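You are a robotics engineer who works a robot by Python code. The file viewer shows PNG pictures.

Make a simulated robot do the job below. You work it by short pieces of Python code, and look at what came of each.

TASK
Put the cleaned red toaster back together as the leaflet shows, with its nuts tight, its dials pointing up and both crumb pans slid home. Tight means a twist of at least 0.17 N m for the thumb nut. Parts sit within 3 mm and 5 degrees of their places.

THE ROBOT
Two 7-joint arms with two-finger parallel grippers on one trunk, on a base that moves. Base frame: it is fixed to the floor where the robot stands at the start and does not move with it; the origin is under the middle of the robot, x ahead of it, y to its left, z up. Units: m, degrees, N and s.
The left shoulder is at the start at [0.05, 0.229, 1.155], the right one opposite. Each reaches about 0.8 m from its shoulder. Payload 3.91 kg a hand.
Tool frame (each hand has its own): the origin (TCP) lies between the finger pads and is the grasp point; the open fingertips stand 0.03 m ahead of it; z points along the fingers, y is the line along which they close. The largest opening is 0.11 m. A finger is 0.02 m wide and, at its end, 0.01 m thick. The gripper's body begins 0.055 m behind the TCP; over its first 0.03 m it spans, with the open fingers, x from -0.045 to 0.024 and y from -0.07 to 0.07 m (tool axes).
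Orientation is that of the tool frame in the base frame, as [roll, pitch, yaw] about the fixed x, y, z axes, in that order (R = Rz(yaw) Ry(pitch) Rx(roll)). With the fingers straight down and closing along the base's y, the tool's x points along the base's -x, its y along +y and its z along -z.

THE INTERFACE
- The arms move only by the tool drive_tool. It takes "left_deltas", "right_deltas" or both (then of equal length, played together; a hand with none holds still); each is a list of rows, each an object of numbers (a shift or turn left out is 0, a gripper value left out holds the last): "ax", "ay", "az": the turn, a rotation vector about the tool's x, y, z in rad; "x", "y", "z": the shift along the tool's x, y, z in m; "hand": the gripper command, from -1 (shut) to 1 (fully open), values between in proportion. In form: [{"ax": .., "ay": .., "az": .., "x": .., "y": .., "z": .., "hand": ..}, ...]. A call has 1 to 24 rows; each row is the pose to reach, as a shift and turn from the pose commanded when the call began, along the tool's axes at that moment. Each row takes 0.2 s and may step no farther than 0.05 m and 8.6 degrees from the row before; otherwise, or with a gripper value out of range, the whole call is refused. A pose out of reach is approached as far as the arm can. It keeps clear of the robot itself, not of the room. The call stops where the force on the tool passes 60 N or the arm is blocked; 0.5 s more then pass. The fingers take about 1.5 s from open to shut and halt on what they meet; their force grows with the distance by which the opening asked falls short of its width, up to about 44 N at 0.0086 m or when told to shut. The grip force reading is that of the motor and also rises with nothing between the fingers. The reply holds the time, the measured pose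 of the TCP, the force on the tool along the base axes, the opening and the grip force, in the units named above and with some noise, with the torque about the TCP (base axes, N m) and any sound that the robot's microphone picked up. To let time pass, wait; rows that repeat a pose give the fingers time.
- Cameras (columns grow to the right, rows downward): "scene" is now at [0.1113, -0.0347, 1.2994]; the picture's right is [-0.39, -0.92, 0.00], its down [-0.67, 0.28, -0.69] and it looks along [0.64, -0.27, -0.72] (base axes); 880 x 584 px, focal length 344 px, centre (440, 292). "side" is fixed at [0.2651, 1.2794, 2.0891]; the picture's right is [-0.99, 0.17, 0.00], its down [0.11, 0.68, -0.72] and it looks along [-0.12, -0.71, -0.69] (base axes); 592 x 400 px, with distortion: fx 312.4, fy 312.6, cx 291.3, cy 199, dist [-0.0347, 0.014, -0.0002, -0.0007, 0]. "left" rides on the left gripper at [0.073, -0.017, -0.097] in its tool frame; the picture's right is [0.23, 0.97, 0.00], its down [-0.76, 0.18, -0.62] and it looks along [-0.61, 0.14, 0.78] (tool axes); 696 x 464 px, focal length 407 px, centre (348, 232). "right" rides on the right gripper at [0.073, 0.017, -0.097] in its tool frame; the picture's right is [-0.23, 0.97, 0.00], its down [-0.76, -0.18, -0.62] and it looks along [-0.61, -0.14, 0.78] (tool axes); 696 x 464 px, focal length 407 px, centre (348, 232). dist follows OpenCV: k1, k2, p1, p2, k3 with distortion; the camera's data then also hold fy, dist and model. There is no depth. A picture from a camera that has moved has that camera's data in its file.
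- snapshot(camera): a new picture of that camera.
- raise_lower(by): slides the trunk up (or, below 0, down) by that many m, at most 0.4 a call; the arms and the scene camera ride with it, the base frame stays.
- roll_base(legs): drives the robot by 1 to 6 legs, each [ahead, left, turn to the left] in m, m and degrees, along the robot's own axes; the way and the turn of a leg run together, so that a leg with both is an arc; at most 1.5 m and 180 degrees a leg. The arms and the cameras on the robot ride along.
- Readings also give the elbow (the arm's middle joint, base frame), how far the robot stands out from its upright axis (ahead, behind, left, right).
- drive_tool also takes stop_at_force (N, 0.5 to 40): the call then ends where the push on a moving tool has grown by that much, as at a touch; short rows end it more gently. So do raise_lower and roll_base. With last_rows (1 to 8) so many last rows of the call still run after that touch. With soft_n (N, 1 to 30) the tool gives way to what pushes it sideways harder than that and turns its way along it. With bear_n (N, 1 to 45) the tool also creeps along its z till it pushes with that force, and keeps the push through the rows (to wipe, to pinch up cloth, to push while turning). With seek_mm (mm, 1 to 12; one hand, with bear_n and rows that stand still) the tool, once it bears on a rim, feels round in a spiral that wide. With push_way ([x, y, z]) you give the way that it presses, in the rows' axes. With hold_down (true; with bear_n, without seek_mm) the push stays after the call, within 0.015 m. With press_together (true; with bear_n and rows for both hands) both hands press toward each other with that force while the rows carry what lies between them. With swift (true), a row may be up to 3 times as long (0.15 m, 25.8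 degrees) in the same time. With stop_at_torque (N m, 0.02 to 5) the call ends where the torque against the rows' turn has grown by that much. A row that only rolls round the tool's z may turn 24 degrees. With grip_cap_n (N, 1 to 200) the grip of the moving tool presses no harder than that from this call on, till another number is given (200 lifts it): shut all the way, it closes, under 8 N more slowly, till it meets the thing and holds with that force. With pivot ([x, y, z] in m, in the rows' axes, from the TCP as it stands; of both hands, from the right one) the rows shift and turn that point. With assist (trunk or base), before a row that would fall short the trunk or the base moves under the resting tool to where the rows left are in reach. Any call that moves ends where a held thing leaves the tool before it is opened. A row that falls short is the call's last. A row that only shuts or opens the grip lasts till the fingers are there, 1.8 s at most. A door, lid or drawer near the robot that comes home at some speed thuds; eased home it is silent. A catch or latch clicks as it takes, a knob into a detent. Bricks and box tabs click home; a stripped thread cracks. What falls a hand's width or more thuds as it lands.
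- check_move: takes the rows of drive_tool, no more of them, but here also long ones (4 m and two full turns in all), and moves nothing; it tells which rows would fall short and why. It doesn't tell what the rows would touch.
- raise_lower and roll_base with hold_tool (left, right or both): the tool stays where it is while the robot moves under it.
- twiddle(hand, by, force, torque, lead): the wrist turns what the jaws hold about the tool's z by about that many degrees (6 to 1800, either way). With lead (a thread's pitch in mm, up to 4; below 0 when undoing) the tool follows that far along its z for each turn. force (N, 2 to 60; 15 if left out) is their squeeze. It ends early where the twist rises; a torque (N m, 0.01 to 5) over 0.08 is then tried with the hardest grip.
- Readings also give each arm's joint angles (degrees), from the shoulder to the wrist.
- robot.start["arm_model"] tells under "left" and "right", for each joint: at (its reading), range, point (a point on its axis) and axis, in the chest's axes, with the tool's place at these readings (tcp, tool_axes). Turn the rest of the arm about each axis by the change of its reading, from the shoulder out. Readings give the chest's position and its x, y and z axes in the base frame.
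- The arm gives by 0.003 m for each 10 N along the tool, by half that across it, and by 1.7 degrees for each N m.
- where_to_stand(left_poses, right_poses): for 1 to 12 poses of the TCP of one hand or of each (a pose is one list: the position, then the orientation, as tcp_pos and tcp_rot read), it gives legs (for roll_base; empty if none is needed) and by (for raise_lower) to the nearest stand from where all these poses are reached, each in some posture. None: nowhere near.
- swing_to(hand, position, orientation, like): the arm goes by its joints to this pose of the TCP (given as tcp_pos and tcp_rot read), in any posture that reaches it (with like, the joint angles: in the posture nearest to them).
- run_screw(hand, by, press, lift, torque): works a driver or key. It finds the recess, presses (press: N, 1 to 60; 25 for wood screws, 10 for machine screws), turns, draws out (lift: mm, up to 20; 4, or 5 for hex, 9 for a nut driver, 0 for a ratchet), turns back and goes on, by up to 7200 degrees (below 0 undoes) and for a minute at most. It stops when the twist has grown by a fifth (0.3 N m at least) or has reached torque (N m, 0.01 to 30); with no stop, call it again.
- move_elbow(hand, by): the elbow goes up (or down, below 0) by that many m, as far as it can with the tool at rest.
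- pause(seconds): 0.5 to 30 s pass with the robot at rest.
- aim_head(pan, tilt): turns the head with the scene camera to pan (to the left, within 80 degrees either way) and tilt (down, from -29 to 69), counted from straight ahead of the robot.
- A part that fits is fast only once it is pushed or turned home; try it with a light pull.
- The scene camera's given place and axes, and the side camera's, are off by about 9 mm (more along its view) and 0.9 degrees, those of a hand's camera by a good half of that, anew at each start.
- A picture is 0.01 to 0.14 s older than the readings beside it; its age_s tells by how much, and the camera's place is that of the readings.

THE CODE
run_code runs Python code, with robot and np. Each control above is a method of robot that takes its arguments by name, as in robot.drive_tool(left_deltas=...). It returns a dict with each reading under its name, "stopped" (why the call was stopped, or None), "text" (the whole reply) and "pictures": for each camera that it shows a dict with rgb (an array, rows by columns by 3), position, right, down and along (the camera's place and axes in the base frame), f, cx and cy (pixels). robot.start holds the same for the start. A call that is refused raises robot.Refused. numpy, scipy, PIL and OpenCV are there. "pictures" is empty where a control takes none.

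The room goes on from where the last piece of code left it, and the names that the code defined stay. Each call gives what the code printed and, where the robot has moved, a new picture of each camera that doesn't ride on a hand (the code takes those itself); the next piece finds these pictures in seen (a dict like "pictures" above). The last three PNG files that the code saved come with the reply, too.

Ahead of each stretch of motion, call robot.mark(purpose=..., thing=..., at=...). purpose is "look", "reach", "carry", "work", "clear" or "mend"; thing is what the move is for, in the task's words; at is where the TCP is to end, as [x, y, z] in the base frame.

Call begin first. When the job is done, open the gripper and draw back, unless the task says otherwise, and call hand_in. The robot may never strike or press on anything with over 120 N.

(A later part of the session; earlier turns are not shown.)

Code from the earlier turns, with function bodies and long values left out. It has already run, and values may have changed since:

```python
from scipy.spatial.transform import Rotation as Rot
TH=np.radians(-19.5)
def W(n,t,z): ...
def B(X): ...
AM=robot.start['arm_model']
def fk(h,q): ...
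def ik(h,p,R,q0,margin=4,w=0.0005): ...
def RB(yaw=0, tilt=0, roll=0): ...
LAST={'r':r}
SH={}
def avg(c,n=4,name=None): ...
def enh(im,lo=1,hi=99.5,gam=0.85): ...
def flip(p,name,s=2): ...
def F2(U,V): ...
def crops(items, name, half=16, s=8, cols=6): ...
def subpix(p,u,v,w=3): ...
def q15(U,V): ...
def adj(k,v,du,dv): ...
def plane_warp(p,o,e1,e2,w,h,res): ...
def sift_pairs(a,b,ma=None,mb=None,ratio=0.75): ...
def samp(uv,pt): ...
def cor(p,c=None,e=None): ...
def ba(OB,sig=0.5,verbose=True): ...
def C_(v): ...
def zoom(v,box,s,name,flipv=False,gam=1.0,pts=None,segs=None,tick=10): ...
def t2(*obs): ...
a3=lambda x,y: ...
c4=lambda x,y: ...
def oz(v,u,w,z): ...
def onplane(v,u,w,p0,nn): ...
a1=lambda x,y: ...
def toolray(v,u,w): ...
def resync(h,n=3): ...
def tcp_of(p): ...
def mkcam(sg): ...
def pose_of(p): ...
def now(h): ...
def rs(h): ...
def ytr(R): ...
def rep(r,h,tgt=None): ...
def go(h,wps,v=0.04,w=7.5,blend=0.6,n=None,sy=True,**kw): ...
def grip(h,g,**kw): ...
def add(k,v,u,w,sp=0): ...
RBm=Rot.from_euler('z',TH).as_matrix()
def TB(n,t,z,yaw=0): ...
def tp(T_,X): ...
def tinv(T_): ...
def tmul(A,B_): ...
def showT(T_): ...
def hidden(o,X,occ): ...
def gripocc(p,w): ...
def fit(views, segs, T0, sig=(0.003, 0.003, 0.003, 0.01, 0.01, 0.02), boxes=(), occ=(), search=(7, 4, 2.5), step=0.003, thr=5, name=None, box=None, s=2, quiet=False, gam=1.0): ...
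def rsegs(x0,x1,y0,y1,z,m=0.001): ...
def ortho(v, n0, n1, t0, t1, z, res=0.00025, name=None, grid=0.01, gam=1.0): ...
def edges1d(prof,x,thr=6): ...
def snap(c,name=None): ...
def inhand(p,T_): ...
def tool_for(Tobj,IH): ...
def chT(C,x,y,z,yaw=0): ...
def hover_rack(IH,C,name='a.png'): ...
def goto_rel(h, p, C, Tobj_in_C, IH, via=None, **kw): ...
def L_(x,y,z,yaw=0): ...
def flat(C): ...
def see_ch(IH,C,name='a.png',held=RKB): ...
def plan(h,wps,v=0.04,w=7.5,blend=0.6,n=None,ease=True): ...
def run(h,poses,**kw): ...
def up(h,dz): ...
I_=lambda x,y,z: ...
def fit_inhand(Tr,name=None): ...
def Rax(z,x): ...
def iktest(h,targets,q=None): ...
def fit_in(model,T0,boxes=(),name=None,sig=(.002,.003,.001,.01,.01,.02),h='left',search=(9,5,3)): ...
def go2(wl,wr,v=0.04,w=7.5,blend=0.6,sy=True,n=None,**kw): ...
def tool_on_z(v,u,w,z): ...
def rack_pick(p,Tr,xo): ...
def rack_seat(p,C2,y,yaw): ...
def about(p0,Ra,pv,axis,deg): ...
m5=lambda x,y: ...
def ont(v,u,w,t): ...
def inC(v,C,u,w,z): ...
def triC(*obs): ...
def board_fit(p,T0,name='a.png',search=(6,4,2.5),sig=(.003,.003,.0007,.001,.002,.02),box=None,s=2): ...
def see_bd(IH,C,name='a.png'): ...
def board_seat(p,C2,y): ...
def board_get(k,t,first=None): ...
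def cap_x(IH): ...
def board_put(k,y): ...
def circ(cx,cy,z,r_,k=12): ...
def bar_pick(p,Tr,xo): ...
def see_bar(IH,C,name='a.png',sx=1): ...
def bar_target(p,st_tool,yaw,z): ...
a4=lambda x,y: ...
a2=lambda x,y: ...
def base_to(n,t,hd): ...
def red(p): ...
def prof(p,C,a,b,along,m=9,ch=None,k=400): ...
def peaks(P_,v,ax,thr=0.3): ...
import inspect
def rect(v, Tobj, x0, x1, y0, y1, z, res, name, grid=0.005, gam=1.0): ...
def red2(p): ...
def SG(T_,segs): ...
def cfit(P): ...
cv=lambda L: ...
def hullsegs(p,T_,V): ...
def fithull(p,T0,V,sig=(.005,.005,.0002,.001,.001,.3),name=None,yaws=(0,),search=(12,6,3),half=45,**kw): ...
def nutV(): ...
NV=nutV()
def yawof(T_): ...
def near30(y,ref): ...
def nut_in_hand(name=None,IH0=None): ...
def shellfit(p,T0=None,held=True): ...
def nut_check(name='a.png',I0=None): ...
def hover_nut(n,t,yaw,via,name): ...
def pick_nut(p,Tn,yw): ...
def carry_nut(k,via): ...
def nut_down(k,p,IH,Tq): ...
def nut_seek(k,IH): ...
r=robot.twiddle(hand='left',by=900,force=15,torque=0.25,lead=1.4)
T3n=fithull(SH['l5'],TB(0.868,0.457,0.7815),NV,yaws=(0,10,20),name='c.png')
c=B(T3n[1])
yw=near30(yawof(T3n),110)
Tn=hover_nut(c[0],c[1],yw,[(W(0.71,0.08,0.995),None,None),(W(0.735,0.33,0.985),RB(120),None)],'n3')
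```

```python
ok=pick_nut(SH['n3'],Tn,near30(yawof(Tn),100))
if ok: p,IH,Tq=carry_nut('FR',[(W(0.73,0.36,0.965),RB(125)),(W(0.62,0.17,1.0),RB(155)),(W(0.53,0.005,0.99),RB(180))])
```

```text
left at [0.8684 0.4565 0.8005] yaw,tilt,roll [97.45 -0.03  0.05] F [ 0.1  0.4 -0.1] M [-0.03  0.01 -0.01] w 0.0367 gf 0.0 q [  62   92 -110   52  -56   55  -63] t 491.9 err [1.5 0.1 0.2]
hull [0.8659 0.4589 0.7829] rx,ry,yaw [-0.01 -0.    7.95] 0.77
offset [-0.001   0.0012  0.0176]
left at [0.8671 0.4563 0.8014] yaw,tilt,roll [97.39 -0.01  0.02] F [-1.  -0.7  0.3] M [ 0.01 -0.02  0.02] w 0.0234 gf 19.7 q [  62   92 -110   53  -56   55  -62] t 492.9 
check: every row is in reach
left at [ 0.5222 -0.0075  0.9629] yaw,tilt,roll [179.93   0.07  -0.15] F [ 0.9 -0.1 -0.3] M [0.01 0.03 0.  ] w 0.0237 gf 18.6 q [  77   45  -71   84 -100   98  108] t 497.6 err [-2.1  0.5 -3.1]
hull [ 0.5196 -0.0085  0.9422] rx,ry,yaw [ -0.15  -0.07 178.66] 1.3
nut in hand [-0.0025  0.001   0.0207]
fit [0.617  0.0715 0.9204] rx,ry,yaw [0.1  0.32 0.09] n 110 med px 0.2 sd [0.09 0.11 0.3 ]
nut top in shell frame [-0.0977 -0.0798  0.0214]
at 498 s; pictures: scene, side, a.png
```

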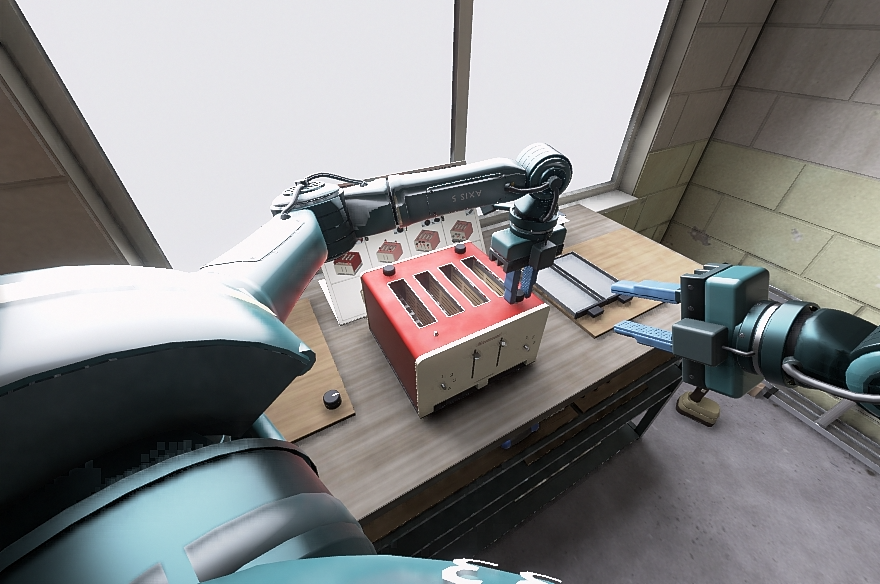

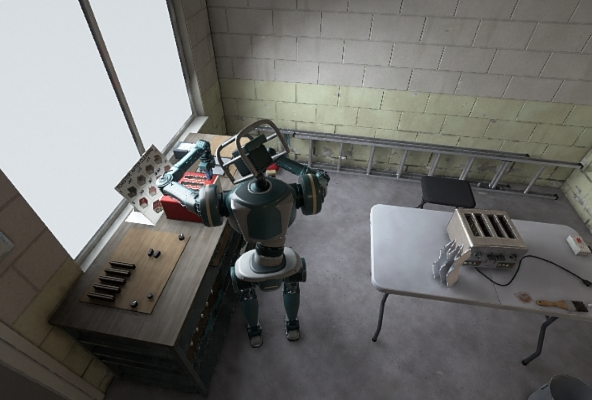

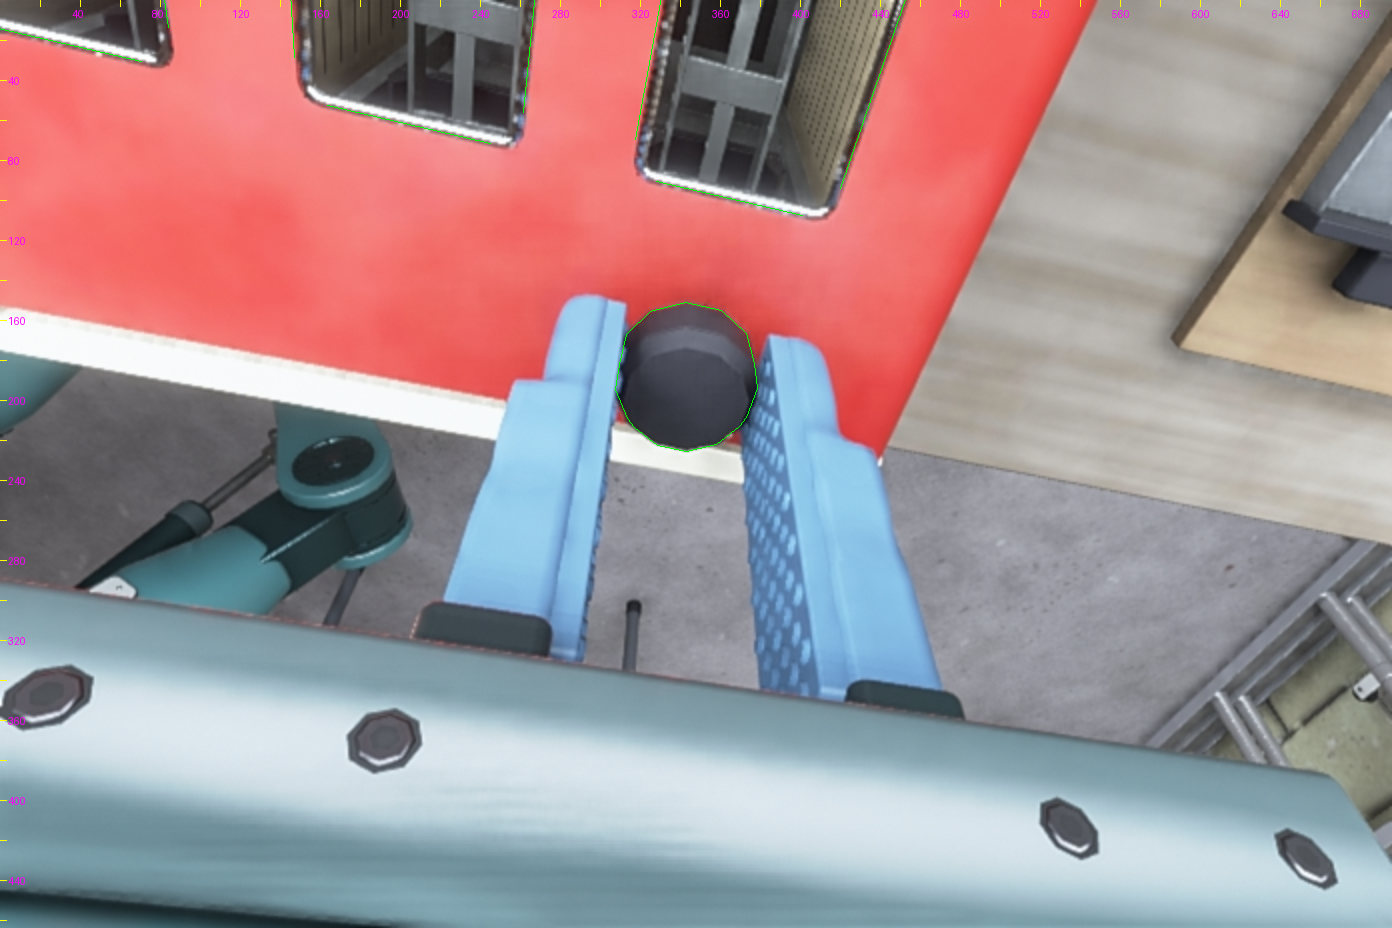

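```python
d=nut_down('FR',SH['st'],IH,Tq)
```

```text
left at [ 0.5265 -0.0084  0.9621] yaw,tilt,roll [-179.88   -0.15    0.07] F [ 0.7 -0.8  1.2] M [ 0.04 -0.02 -0.02] w 0.0237 gf 19.3 q [  77   45  -72   84 -101   98  108] t 498.9 err [1.1 0.2 5.1]
  > stopped in row 3 (left hand): the force on the tool changed by as much as was asked; the commanded pose now lies on the row's line, as far along as the tool got
hull [ 0.5241 -0.0095  0.9416] rx,ry,yaw [  0.07   0.16 178.49] 0.94
nut in hand [-0.0025  0.001   0.0205]
fit [0.6175 0.0716 0.9211] rx,ry,yaw [0.14 0.33 0.09] n 115 med px 0.27 sd [0.09 0.11 0.25]
nut top in shell frame [-0.0936 -0.0809  0.0201] aim -0.0942 -0.081
at 499 s; pictures: scene, side, a.png
```

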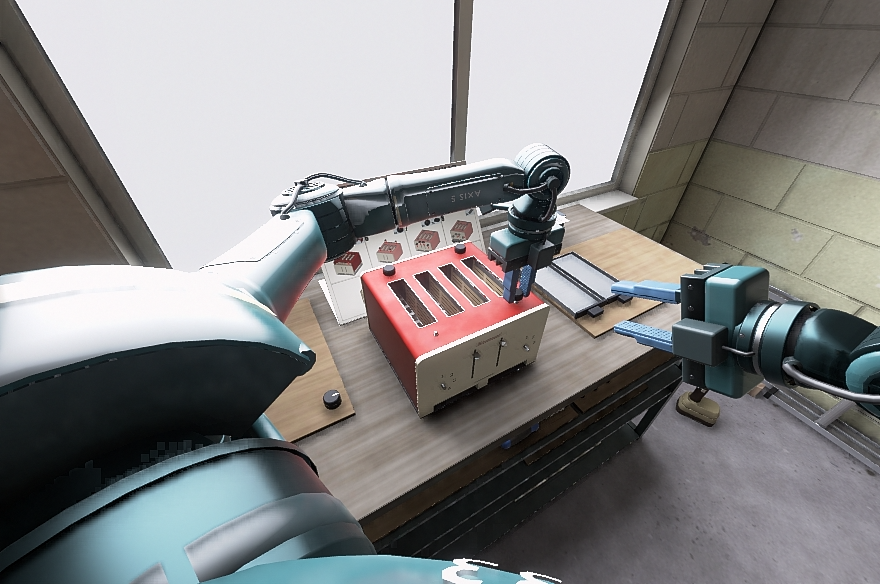

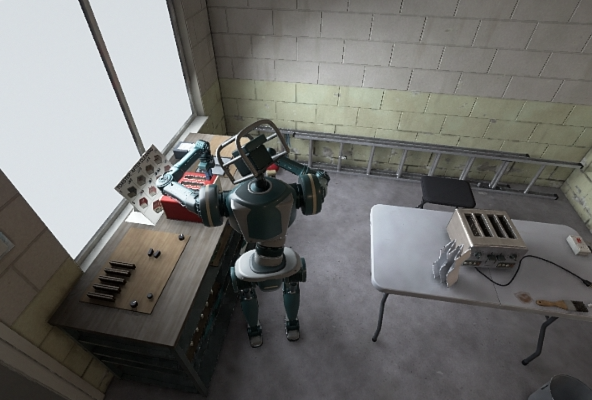

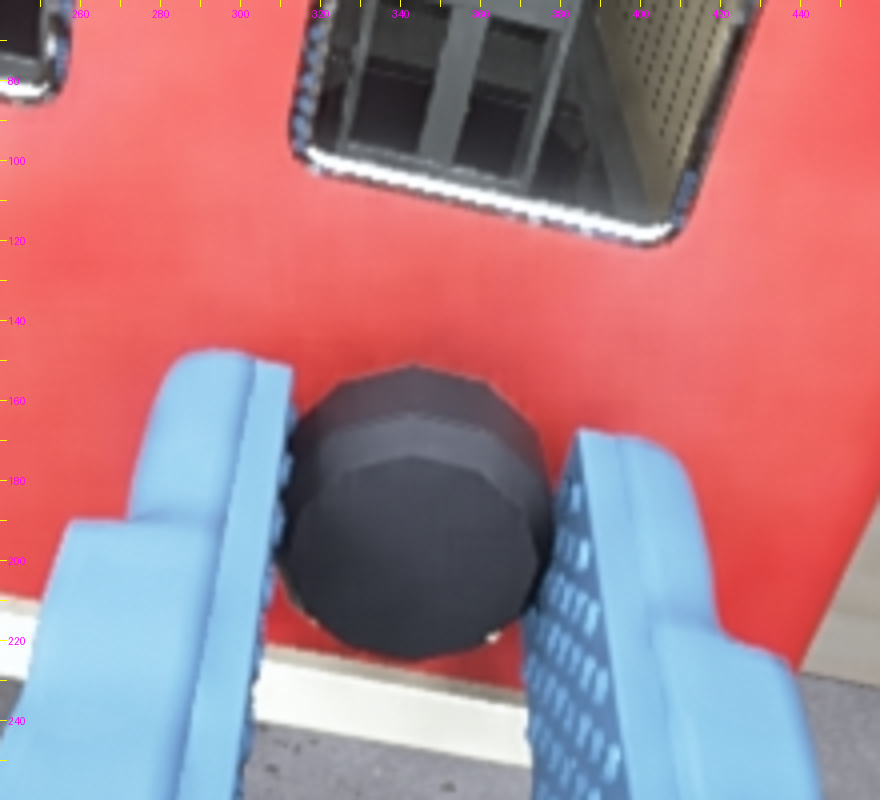

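```python
d=nut_seek('FR',IH)
```

```text
left at [ 0.5235 -0.0092  0.9573] yaw,tilt,roll [-179.98    0.26    0.05] F [-2.   2.1  2.6] M [-0.05 -0.02  0.04] w 0.0231 gf 24.5 q [  76   45  -71   84 -101   97  108] t 506.9 
  > the left tool went since the first touch: [-0.0029, 0.0009, -0.0037]
  > stopped in row 2 (left hand): it sank and bears again, or is held from two sides; the commanded pose is now the measured one
hull [ 0.521  -0.0103  0.9373] rx,ry,yaw [  0.05  -0.25 178.24] 0.89
nut in hand [-0.0023  0.0011  0.0201]
fit [0.6173 0.071  0.9201] rx,ry,yaw [ 0.15  0.43 -0.  ] n 109 med px 0.23 sd [0.09 0.11 0.27]
nut top in shell frame [-0.0964 -0.0812  0.0166]
at 507 s; pictures: scene, side, a.png
```

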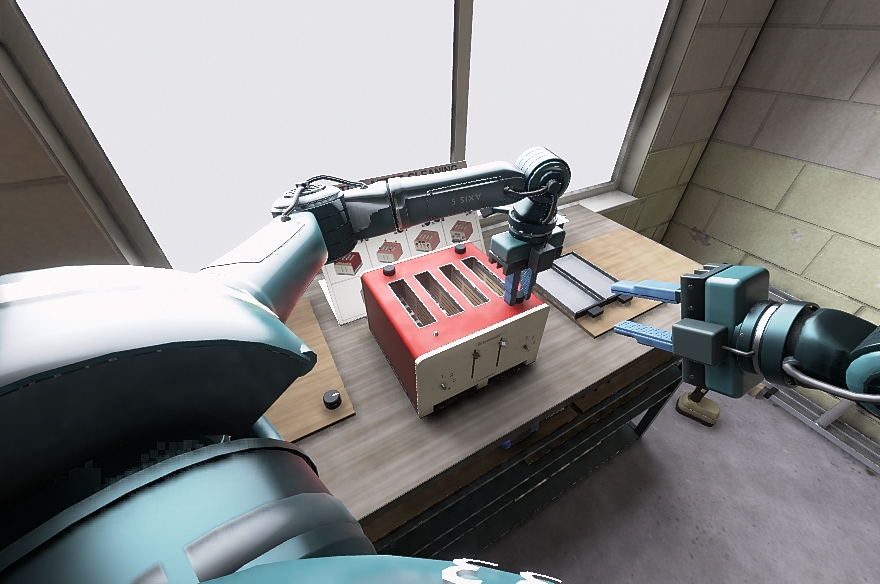

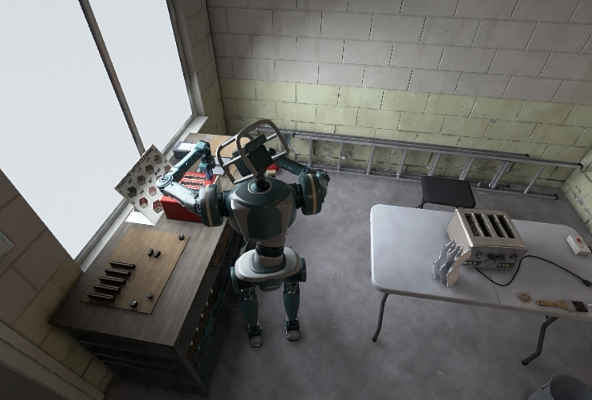

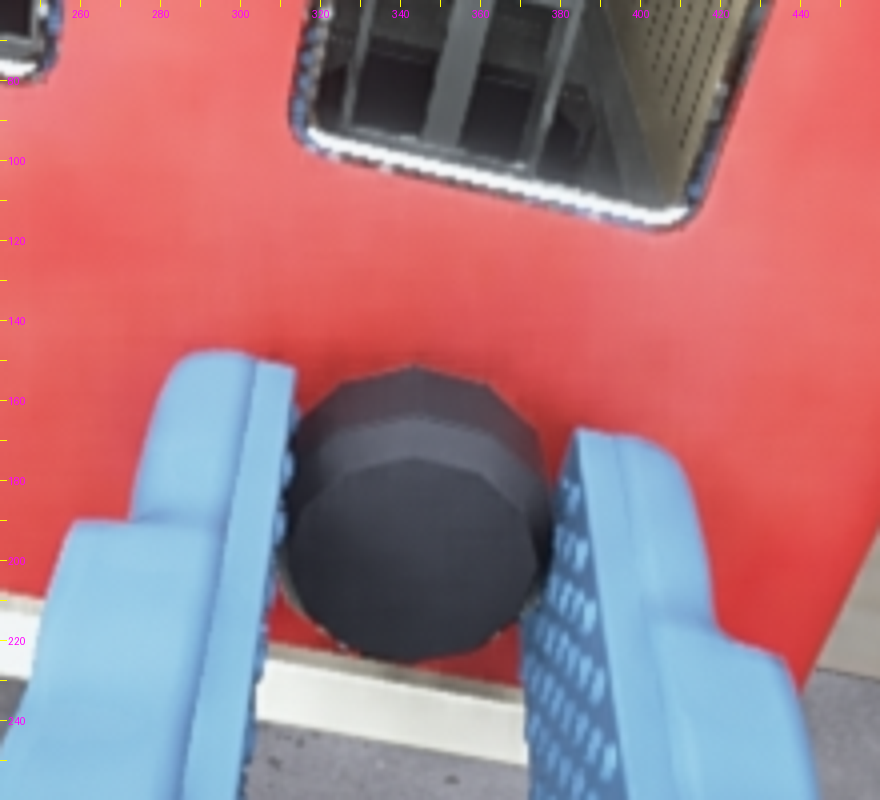

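```python
def tighten(lead):
    tot=0
    for i in range(2):
        r=robot.twiddle(hand='left',by=1800 if i==0 else 900,force=15,torque=0.25,lead=lead);LAST['r']=r;rep(r,'left')
        if r['stopped']: break
        p,T_=nut_check()
        if abs(inhand(p,T_)[1][2]-0.019)>0.004: break
    return nut_check()
p,T_=tighten(1.1)
```

```text
left at [ 0.5243 -0.0103  0.9549] yaw,tilt,roll [-80.43  -0.34  -0.1 ] F [ 0.4 -1.   1. ] M [-0.02  0.02  0.01] w 0.0377 gf 0.1 q [  78   45  -74   84  -99   96 -152] t 566.6 
  > fingers rolled: 1160.0
  > strokes: 7
fit [0.6187 0.0698 0.9211] rx,ry,yaw [0.02 0.26 0.02] n 228 med px 0.38 sd [0.06 0.04 0.18]
hull [ 0.5257 -0.0121  0.9356] rx,ry,yaw [ -0.1    0.34 -81.13] 0.98
in hand [-0.0021  0.0011  0.0193] in shell [-0.0931 -0.0818  0.0141]
left at [ 0.5239 -0.0095  0.955 ] yaw,tilt,roll [-59.68  -0.33  -0.07] F [-0.4  0.8 -0.2] M [-0.02  0.02  0.01] w 0.0371 gf 0.0 q [  77   45  -73   84 -100   96 -132] t 602.0 
  > fingers rolled: 338.0
  > strokes: 4
  > stopped: the twist at the wrist rose to the torque asked for
fit [0.6178 0.0706 0.9223] rx,ry,yaw [0.27 0.3  0.51] n 245 med px 0.67 sd [0.08 0.03 0.14]
hull [ 0.5255 -0.0109  0.9363] rx,ry,yaw [ -0.04   0.34 -53.13] 1.1
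in hand [-0.0021  0.0008  0.0187] in shell [-0.0931 -0.0806  0.0139]
at 602 s; pictures: scene, side, a.png
```

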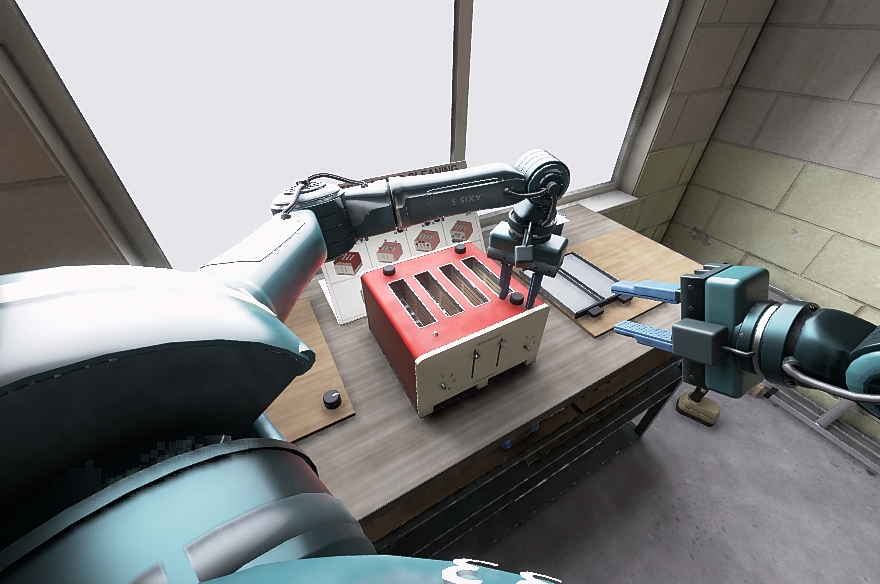

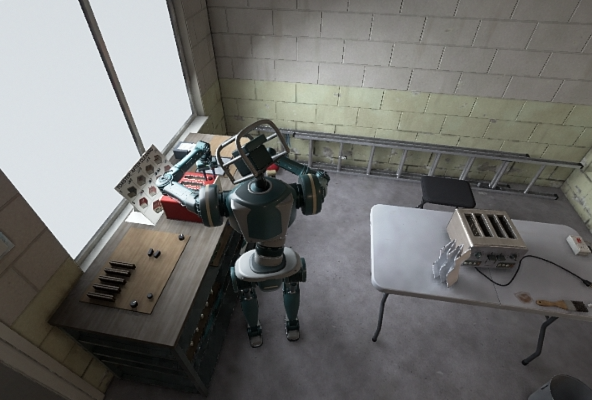

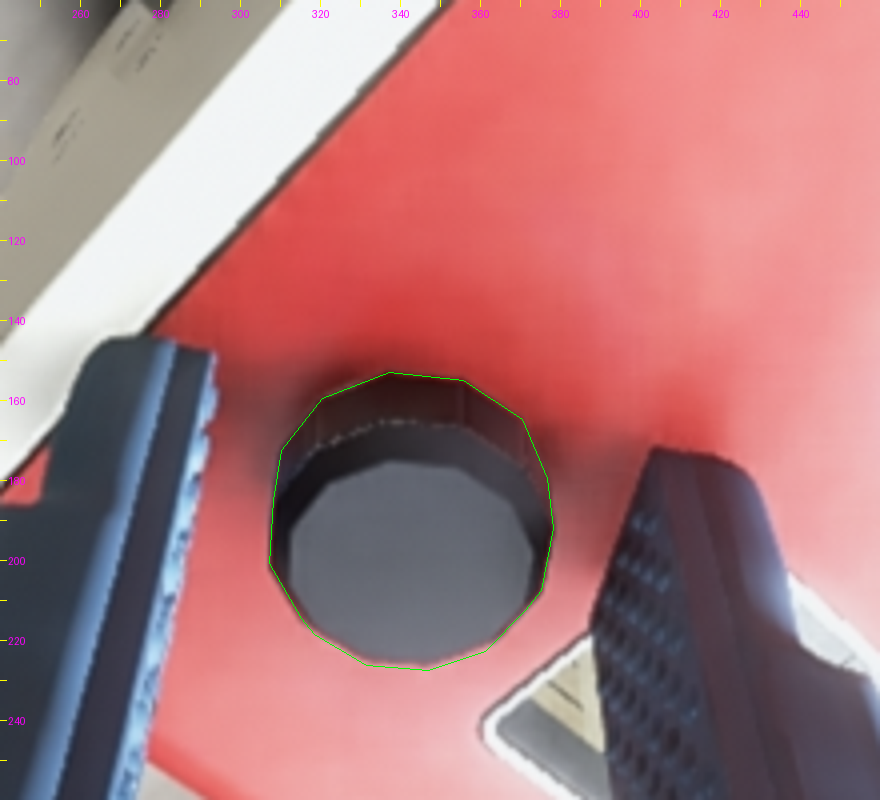

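```python
c=oz('bv2',143,283,0.7815);print(c)
T4n=fithull(SH['bv2'],TB(c[0],c[1],0.7815),NV,yaws=(0,10,20),name='c.png')
c=B(T4n[1]);yw=near30(yawof(T4n),130);print(yw)
Tn=hover_nut(c[0],c[1],yw,[(W(0.55,0.1,1.0),RB(-25),None),(W(0.60,0.36,0.99),RB(45),None),(W(0.61,0.60,0.92),RB(110),None)],'n4')
```

```text
[0.5945 0.6801 0.7815]
hull [0.5894 0.6819 0.7815] rx,ry,yaw [-0.    0.   -2.79] 0.94
117.20808765305472
check: left hand would fall short: row 17, 18, 19, 20, 21 (row 17: joint 2 at its end (1 is at the shoulder); short by 0.013 m and 3.0 degrees; another posture of the arm reaches the last pose; with assist the robot looks for a place from which the rows are in reach)
at 602 s; pictures: scene, side, c.png
```

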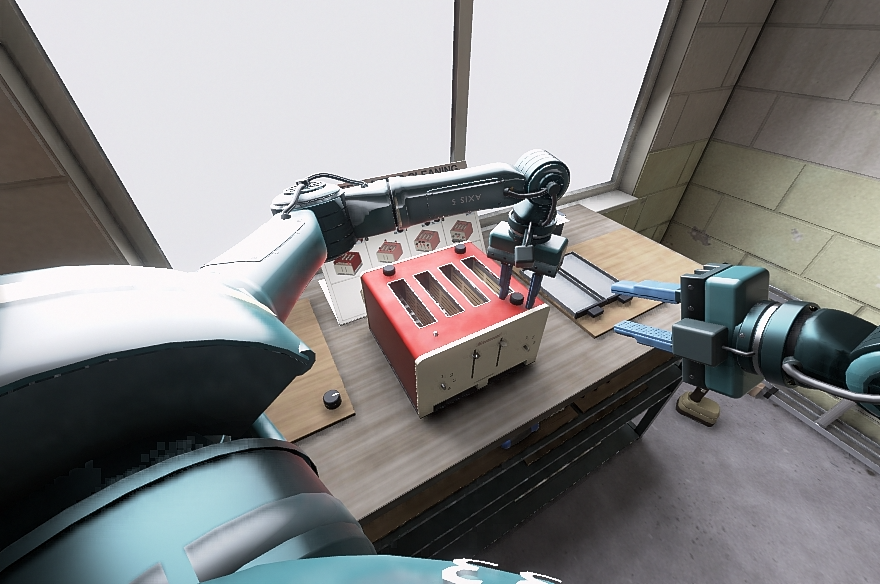

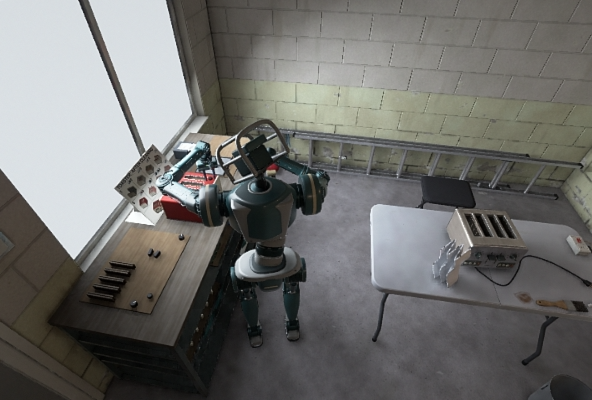

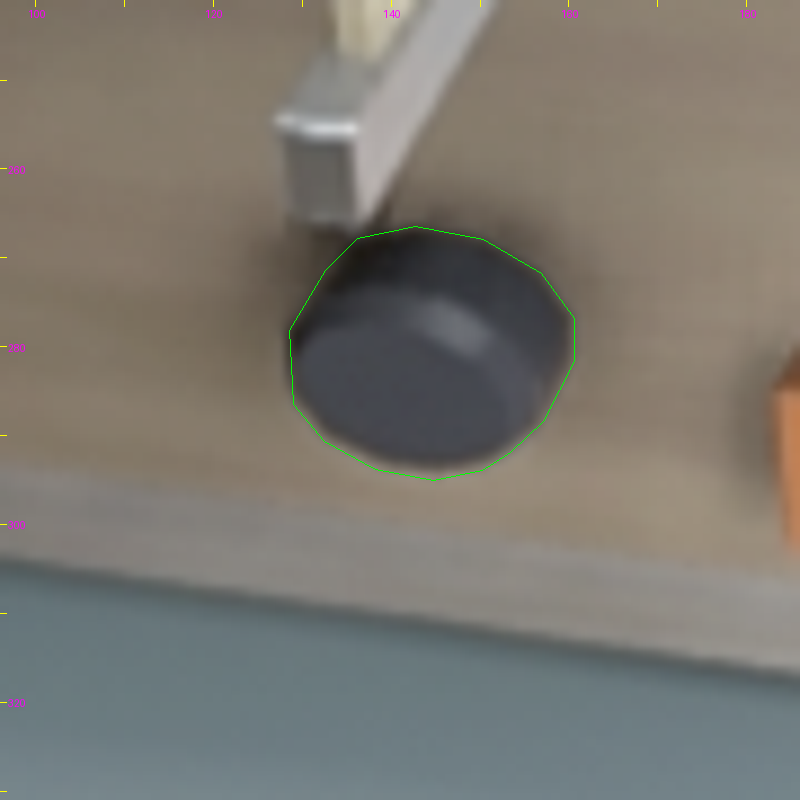

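```python
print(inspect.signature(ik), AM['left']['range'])
zoom('sc11',(405,300,560,425),9,'a.png',gam=0.7,tick=5)
pr=avg('right',8,'r10');zoom('r10',(430,20,600,230),6,'b.png',gam=0.7)
def rpy(R): return [float(x) for x in Rot.from_matrix(R).as_euler('xyz',degrees=True)]
def PP(p,R): return [float(x) for x in W(*p)]+rpy(R)
Hup=RB(180,-90)
print(np.round(RBm.T@Hup,2))
poses_=[PP((0.589,0.682,0.80),RB(120)),PP((0.63,0.75,0.80),RB(120)),PP((0.524,0.153,0.955),RB(180)),PP((0.596,0.325,0.80),RB(90)),PP((0.712,0.455,0.80),RB(180)),PP((0.445,-0.015,0.84),Hup),PP((0.445,0.159,0.84),Hup),PP((0.40,0.159,0.84),Hup)]
print(robot.where_to_stand(left_poses=poses_)['text'])
```

```text
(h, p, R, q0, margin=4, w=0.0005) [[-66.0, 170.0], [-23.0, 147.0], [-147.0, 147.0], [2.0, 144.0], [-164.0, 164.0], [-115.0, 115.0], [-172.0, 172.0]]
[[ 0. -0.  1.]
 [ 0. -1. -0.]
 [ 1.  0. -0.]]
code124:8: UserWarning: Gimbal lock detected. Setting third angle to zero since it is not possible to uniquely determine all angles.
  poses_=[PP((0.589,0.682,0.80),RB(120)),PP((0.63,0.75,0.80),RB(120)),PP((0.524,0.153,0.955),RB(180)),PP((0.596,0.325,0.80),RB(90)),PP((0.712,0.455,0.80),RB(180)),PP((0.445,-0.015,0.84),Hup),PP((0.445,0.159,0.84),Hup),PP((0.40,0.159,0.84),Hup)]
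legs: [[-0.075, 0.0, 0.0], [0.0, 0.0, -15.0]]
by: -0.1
at 602 s; pictures: scene, side, a.png, b.png
```

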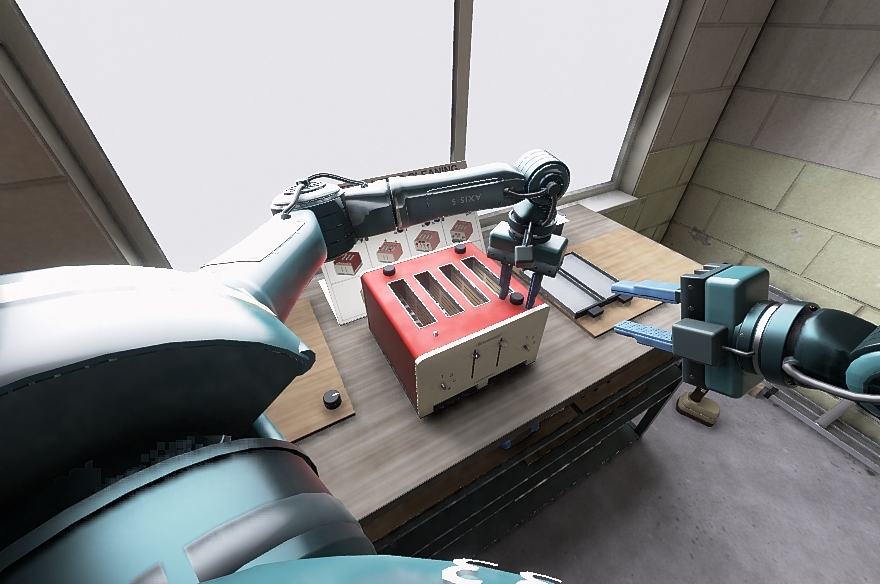

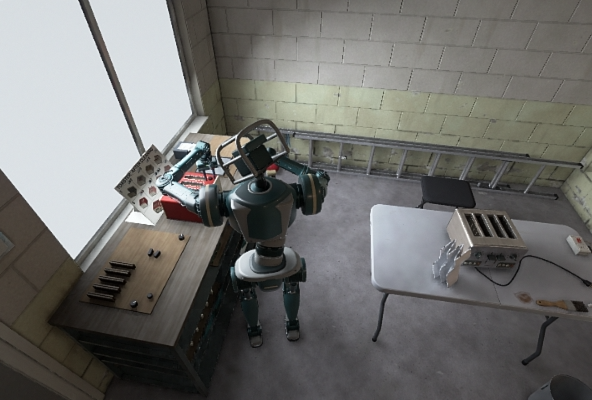

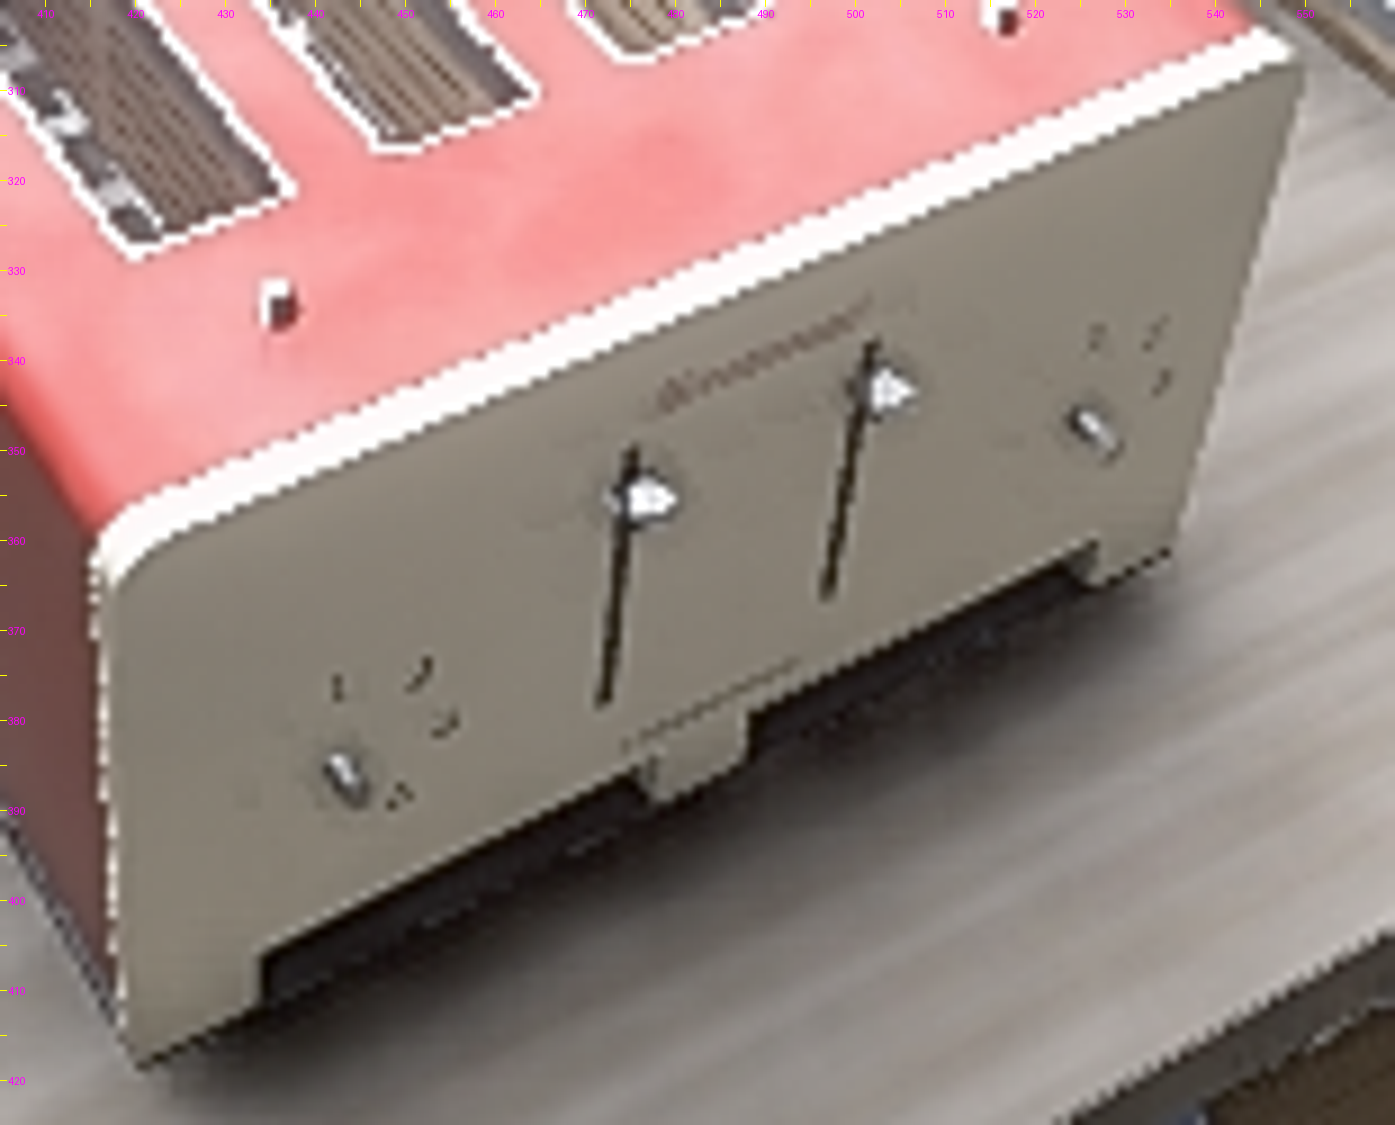

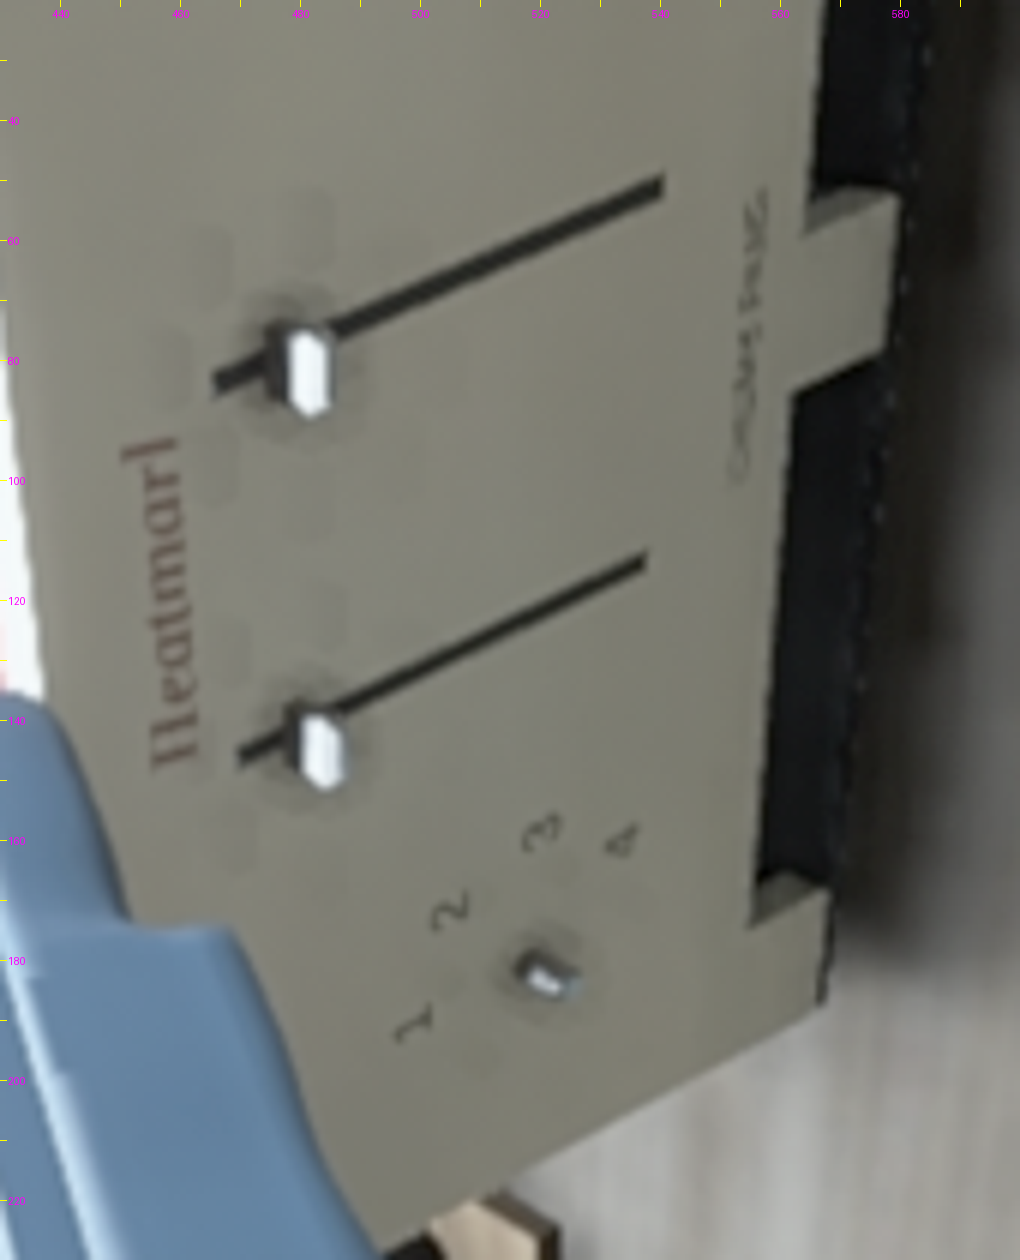

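```python
def on_n(v,u,v_,n):
    c=C_(v);d=c['along']*c['f']+c['right']*(u-c['cx'])+c['down']*(v_-c['cy']);o=B(c['position']);d=RBm.T@d;return o+d*(n-o[0])/d[0]
for nm,(u,v) in dict(dialL=(442.3,384.5),dialR=(525,346.5),levL=(474.7,354.5),levR=(501.3,342),slotLtop=(475.3,349.7),slotLbot=(472,378.3),slotRtop=(502,338),slotRbot=(496.8,366.5),BL=(420.3,418.7),BR=(535.3,361),TR=(550,307.5),panL1=(434,406),panL1b=(434,412),panL2=(477.5,384.7),panL2b=(477.5,389.5),panR1=(488.3,379),panR2=(527,360),panR2b=(526.5,365.3)).items():
    print(nm,on_n('sc11',u,v,0.489))
def scan(stand,targets,q0):
    n,t,hd,zc=stand;C=W(n,t,zc);Rc=Rot.from_euler('z',TH+np.radians(hd)).as_matrix();q=np.array(q0);out=[]
    for name,p,R in targets:
        q,e=ik('left',Rc.T@(W(*p)-C),Rc.T@R,q);pts=fk('left',q)[2]
        out.append((name,e,q.copy(),pts[3],pts[5]))
    return out
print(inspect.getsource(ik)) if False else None
q0=LAST['r']['left_joint angles'];print(fk('left',np.array(q0))[2], B(np.array(LAST['r']['chest position'])))
```

```text
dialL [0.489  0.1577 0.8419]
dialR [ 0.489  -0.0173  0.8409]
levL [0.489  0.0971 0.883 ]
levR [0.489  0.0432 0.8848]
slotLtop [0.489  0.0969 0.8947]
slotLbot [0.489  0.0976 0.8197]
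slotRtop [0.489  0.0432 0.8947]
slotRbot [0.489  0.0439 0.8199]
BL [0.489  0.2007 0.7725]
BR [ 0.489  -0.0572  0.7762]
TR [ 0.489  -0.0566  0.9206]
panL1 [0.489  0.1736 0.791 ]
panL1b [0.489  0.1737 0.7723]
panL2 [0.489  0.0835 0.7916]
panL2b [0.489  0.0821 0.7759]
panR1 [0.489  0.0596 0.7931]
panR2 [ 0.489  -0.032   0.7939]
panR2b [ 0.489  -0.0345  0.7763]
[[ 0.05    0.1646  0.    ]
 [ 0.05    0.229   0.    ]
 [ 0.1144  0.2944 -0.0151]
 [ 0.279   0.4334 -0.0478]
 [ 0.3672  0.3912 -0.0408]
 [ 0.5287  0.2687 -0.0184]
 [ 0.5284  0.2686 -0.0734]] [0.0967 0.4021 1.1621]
at 602 s; pictures: none, as the robot has not moved
```

```python
rg=np.array(AM['left']['range'])
def best_ik(stand,p,R,seeds):
    n,t,hd,zc=stand;C=W(n,t,zc);Rc=Rot.from_euler('z',TH+np.radians(hd)).as_matrix();best=None
    for s in seeds:
        q,e=ik('left',Rc.T@(W(*p)-C),Rc.T@R,np.array(s,float),margin=8)
        pts=fk('left',q)[2];clr=min(np.hypot(*pts[3][:2]),np.hypot(*pts[5][:2]))
        if best is None or e<best[1]-1e-5: best=(q,e,clr,B(Rc@pts[3]+C))
    return best
tg=[('nut4',(0.589,0.682,0.80),RB(150)),('dial2',(0.63,0.75,0.80),RB(150)),('FL',(0.524,0.153,0.955),RB(180)),('knob',(0.712,0.455,0.80),RB(90)),('dR',(0.445,-0.017,0.84),Hup),('dL',(0.445,0.158,0.84),Hup),('dL0',(0.40,0.158,0.84),Hup)]
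for stand in [(0.096,0.50,-71,1.16),(0.096,0.55,-71,1.16),(0.07,0.50,-55,1.16),(0.05,0.45,-45,1.16),(0.03,0.40,-30,1.16),(0.0,0.3,-15,1.16),(0.0,0.25,0,1.16),(0.03,0.40,-30,1.08),(0.0,0.25,0,1.08)]:
    print(stand)
    for name,p,R in tg:
        q,e,clr,el=best_ik(stand,p,R,[[60,70,-80,80,-80,60,0]] if name[:2] not in('dR','dL') else [[20,30,-40,100,0,0,0],[20,30,-40,100,-90,60,90],[20,30,-40,100,90,60,-90]])
        print(f'   {name:6s} {e:.4f}',np.round(q),'clr',round(clr,2),'elbow',np.round(el,2))
```

```text
(0.096, 0.5, -71, 1.16)
   nut4   0.0001 [  18.  120. -112.  118.  -93.   -2.   33.] clr 0.51 elbow [0.58 0.66 1.29]
   dial2  0.0000 [  57.  133. -130.  103.  -66.   25.  -14.] clr 0.48 elbow [0.5  0.77 1.26]
   FL     0.0000 [ 81.  57. -80. 100. -95.  93. 113.] clr 0.53 elbow [0.62 0.44 1.13]
   knob   0.0000 [ 51. 101. -92.  99. -89.  49. -22.] clr 0.54 elbow [0.61 0.66 1.19]
   dR     0.0189 [  57.  -15.  -90.   16.  -11. -101.  -61.] clr 0.32 elbow [0.31 0.26 1.  ]
   dL     0.0000 [  12.   -1.  -37.   80.  -83. -107.  -90.] clr 0.25 elbow [0.34 0.45 0.86]
   dL0    0.0000 [  10.   -8.  -35.   77.  -91. -107.  -90.] clr 0.21 elbow [0.3  0.44 0.86]
(0.096, 0.55, -71, 1.16)
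   nut4   0.0000 [  53.  128. -121.  123. -106.   28.   39.] clr 0.49 elbow [0.52 0.8  1.26]
   dial2  0.0000 [  53.  130. -124.  109.  -78.   24.    4.] clr 0.49 elbow [0.51 0.81 1.26]
   FL     0.0000 [ 83.  49. -83.  88. -94.  92. 110.] clr 0.52 elbow [0.61 0.44 1.14]
   knob   0.0000 [ 52.  95. -88.  96. -91.  55. -17.] clr 0.54 elbow [0.62 0.68 1.16]
   dR     0.0503 [ 59. -15. -90.  16. -10. -94. -63.] clr 0.33 elbow [0.32 0.31 1.01]
   dL     0.0000 [  22.   -4.  -38.   66.  -79. -107.  -86.] clr 0.27 elbow [0.34 0.44 0.88]
   dL0    0.0000 [  20.  -12.  -35.   63.  -87. -107.  -86.] clr 0.23 elbow [0.3  0.44 0.88]
(0.07, 0.5, -55, 1.16)
   nut4   0.0000 [  50.  114. -103.  116.  -98.   38.   28.] clr 0.52 elbow [0.48 0.83 1.23]
   dial2  0.0000 [  51.  116. -106.  102.  -79.   36.    3.] clr 0.52 elbow [0.47 0.83 1.23]
   FL     0.0000 [ 86.  32. -87.  78. -93.  91. 101.] clr 0.5 elbow [0.56 0.45 1.14]
   knob   0.0000 [ 60.  76. -85.  85. -95.  66. -26.] clr 0.54 elbow [0.58 0.69 1.11]
   dR     0.0678 [ 56. -15. -90.  34. -19. -94. -67.] clr 0.32 elbow [0.34 0.33 1.  ]
   dL     0.0000 [  27.   -5.  -56.   64.  -68. -107.  -84.] clr 0.27 elbow [0.34 0.44 0.89]
   dL0    0.0000 [  22.  -12.  -53.   62.  -77. -107.  -85.] clr 0.23 elbow [0.29 0.44 0.89]
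(0.05, 0.45, -45, 1.16)
   nut4   0.0000 [ 50. 105. -94. 107. -93.  46.  17.] clr 0.53 elbow [0.43 0.83 1.2 ]
   dial2  0.0000 [ 51. 105. -97.  92. -78.  46.  -4.] clr 0.53 elbow [0.43 0.83 1.2 ]
   FL     0.0000 [ 87.  25. -88.  76. -93.  90.  95.] clr 0.48 elbow [0.53 0.45 1.15]
   knob   0.0000 [ 65.  65. -86.  75. -95.  69. -35.] clr 0.53 elbow [0.54 0.67 1.1 ]
   dR     0.0683 [ 53. -15. -90.  42. -26. -94. -70.] clr 0.31 elbow [0.34 0.34 0.98]
   dL     0.0000 [  29.   -3.  -68.   68.  -62. -107.  -83.] clr 0.28 elbow [0.33 0.44 0.89]
   dL0    0.0000 [  23.   -8.  -64.   68.  -72. -107.  -85.] clr 0.24 elbow [0.29 0.44 0.88]
(0.03, 0.4, -30, 1.16)
   nut4   0.0000 [ 55.  87. -85.  93. -94.  60.   7.] clr 0.54 elbow [0.37 0.82 1.14]
   dial2  0.0000 [ 55.  85. -85.  76. -85.  61. -10.] clr 0.54 elbow [0.38 0.82 1.13]
   FL     0.0000 [ 88.  10. -90.  64. -92.  89.  84.] clr 0.45 elbow [0.47 0.45 1.15]
   knob   0.0000 [ 71.  43. -90.  53. -94.  72. -49.] clr 0.51 elbow [0.48 0.63 1.08]
   dR     0.0865 [ 48. -15. -90.  53. -36. -86. -75.] clr 0.3 elbow [0.33 0.38 0.96]
   dL     0.0000 [  30.   -6.  -76.   68.  -61. -100.  -82.] clr 0.27 elbow [0.3  0.45 0.9 ]
   dL0    0.0000 [  24.   -9.  -75.   69.  -68. -102.  -85.] clr 0.24 elbow [0.27 0.45 0.89]
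(0.0, 0.3, -15, 1.16)
   nut4   0.0000 [ 65.  64. -85.  64. -92.  69. -16.] clr 0.53 elbow [0.31 0.73 1.1 ]
   dial2  0.0000 [ 67.  52. -84.  29. -86.  72. -39.] clr 0.52 elbow [0.35 0.68 1.08]
   FL     0.0000 [ 88.   4. -90.  60. -91.  89.  71.] clr 0.43 elbow [0.41 0.43 1.15]
   knob   0.0141 [ 74.  14. -92.  10. -87.  71. -80.] clr 0.45 elbow [0.41 0.49 1.08]
   dR     0.0662 [ 41. -15. -90.  59. -46. -81. -78.] clr 0.28 elbow [0.27 0.36 0.94]
   dL     0.0000 [ 22.  -1. -72.  79. -69. -85. -87.] clr 0.27 elbow [0.22 0.45 0.88]
   dL0    0.0000 [ 15.  -2. -72.  82. -76. -86. -89.] clr 0.24 elbow [0.18 0.46 0.86]
(0.0, 0.25, 0, 1.16)
   nut4   0.0000 [ 72.  34. -88.  29. -90.  73. -35.] clr 0.49 elbow [0.31 0.64 1.08]
   dial2  0.0382 [ 73.  29. -94.  10. -81.  66. -50.] clr 0.48 elbow [0.32 0.61 1.08]
   FL     0.0000 [ 89. -11. -91.  47. -91.  89.  58.] clr 0.38 elbow [0.35 0.4  1.15]
   knob   0.0543 [  76.    3. -101.   10.  -82.   64.  -82.] clr 0.42 elbow [0.35 0.47 1.08]
   dR     0.0773 [ 34. -15. -90.  66. -55. -70. -82.] clr 0.25 elbow [0.22 0.38 0.92]
   dL     0.0000 [ 22.  -3. -77.  79. -70. -75. -87.] clr 0.26 elbow [0.17 0.44 0.88]
   dL0    0.0000 [ 14.  -2. -76.  84. -77. -76. -90.] clr 0.23 elbow [0.13 0.45 0.86]
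(0.03, 0.4, -30, 1.08)
   nut4   0.0000 [ 61.  93. -78.  99. -92.  73.   7.] clr 0.54 elbow [0.35 0.84 1.08]
   dial2  0.0000 [ 61.  91. -78.  83. -87.  73.  -9.] clr 0.54 elbow [0.36 0.84 1.08]
   FL     0.0000 [ 97.  10. -89.  62. -85.  95.  83.] clr 0.44 elbow [0.47 0.45 1.12]
   knob   0.0000 [ 79.  47. -88.  61. -94.  81. -46.] clr 0.52 elbow [0.49 0.65 1.04]
   dR     0.0729 [ 55. -15. -90.  60. -31. -93. -81.] clr 0.32 elbow [0.35 0.37 0.91]
   dL     0.0000 [  30.   -5.  -69.   83.  -65. -101.  -98.] clr 0.28 elbow [0.3  0.45 0.82]
   dL0    0.0000 [  22.   -9.  -68.   84.  -74. -101. -101.] clr 0.24 elbow [0.26 0.45 0.8 ]
(0.0, 0.25, 0, 1.08)
   nut4   0.0000 [ 80.  41. -88.  42. -92.  81. -29.] clr 0.51 elbow [0.29 0.67 1.04]
   dial2  0.0259 [ 81.  30. -93.  10. -85.  76. -50.] clr 0.49 elbow [0.33 0.62 1.04]
   FL     0.0000 [ 97. -12. -88.  45. -85.  95.  57.] clr 0.38 elbow [0.35 0.39 1.12]
   knob   0.0421 [ 82.   3. -98.  10. -83.  73. -83.] clr 0.42 elbow [0.36 0.47 1.04]
   dR     0.0704 [ 41. -15. -90.  75. -48. -76. -90.] clr 0.28 elbow [0.24 0.38 0.86]
   dL     0.0000 [  25.   -2.  -75.   93.  -64.  -78. -101.] clr 0.27 elbow [0.19 0.45 0.8 ]
   dL0    0.0000 [  16.   -3.  -74.   98.  -72.  -77. -105.] clr 0.23 elbow [0.14 0.44 0.78]
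at 602 s; pictures: none, as the robot has not moved
```

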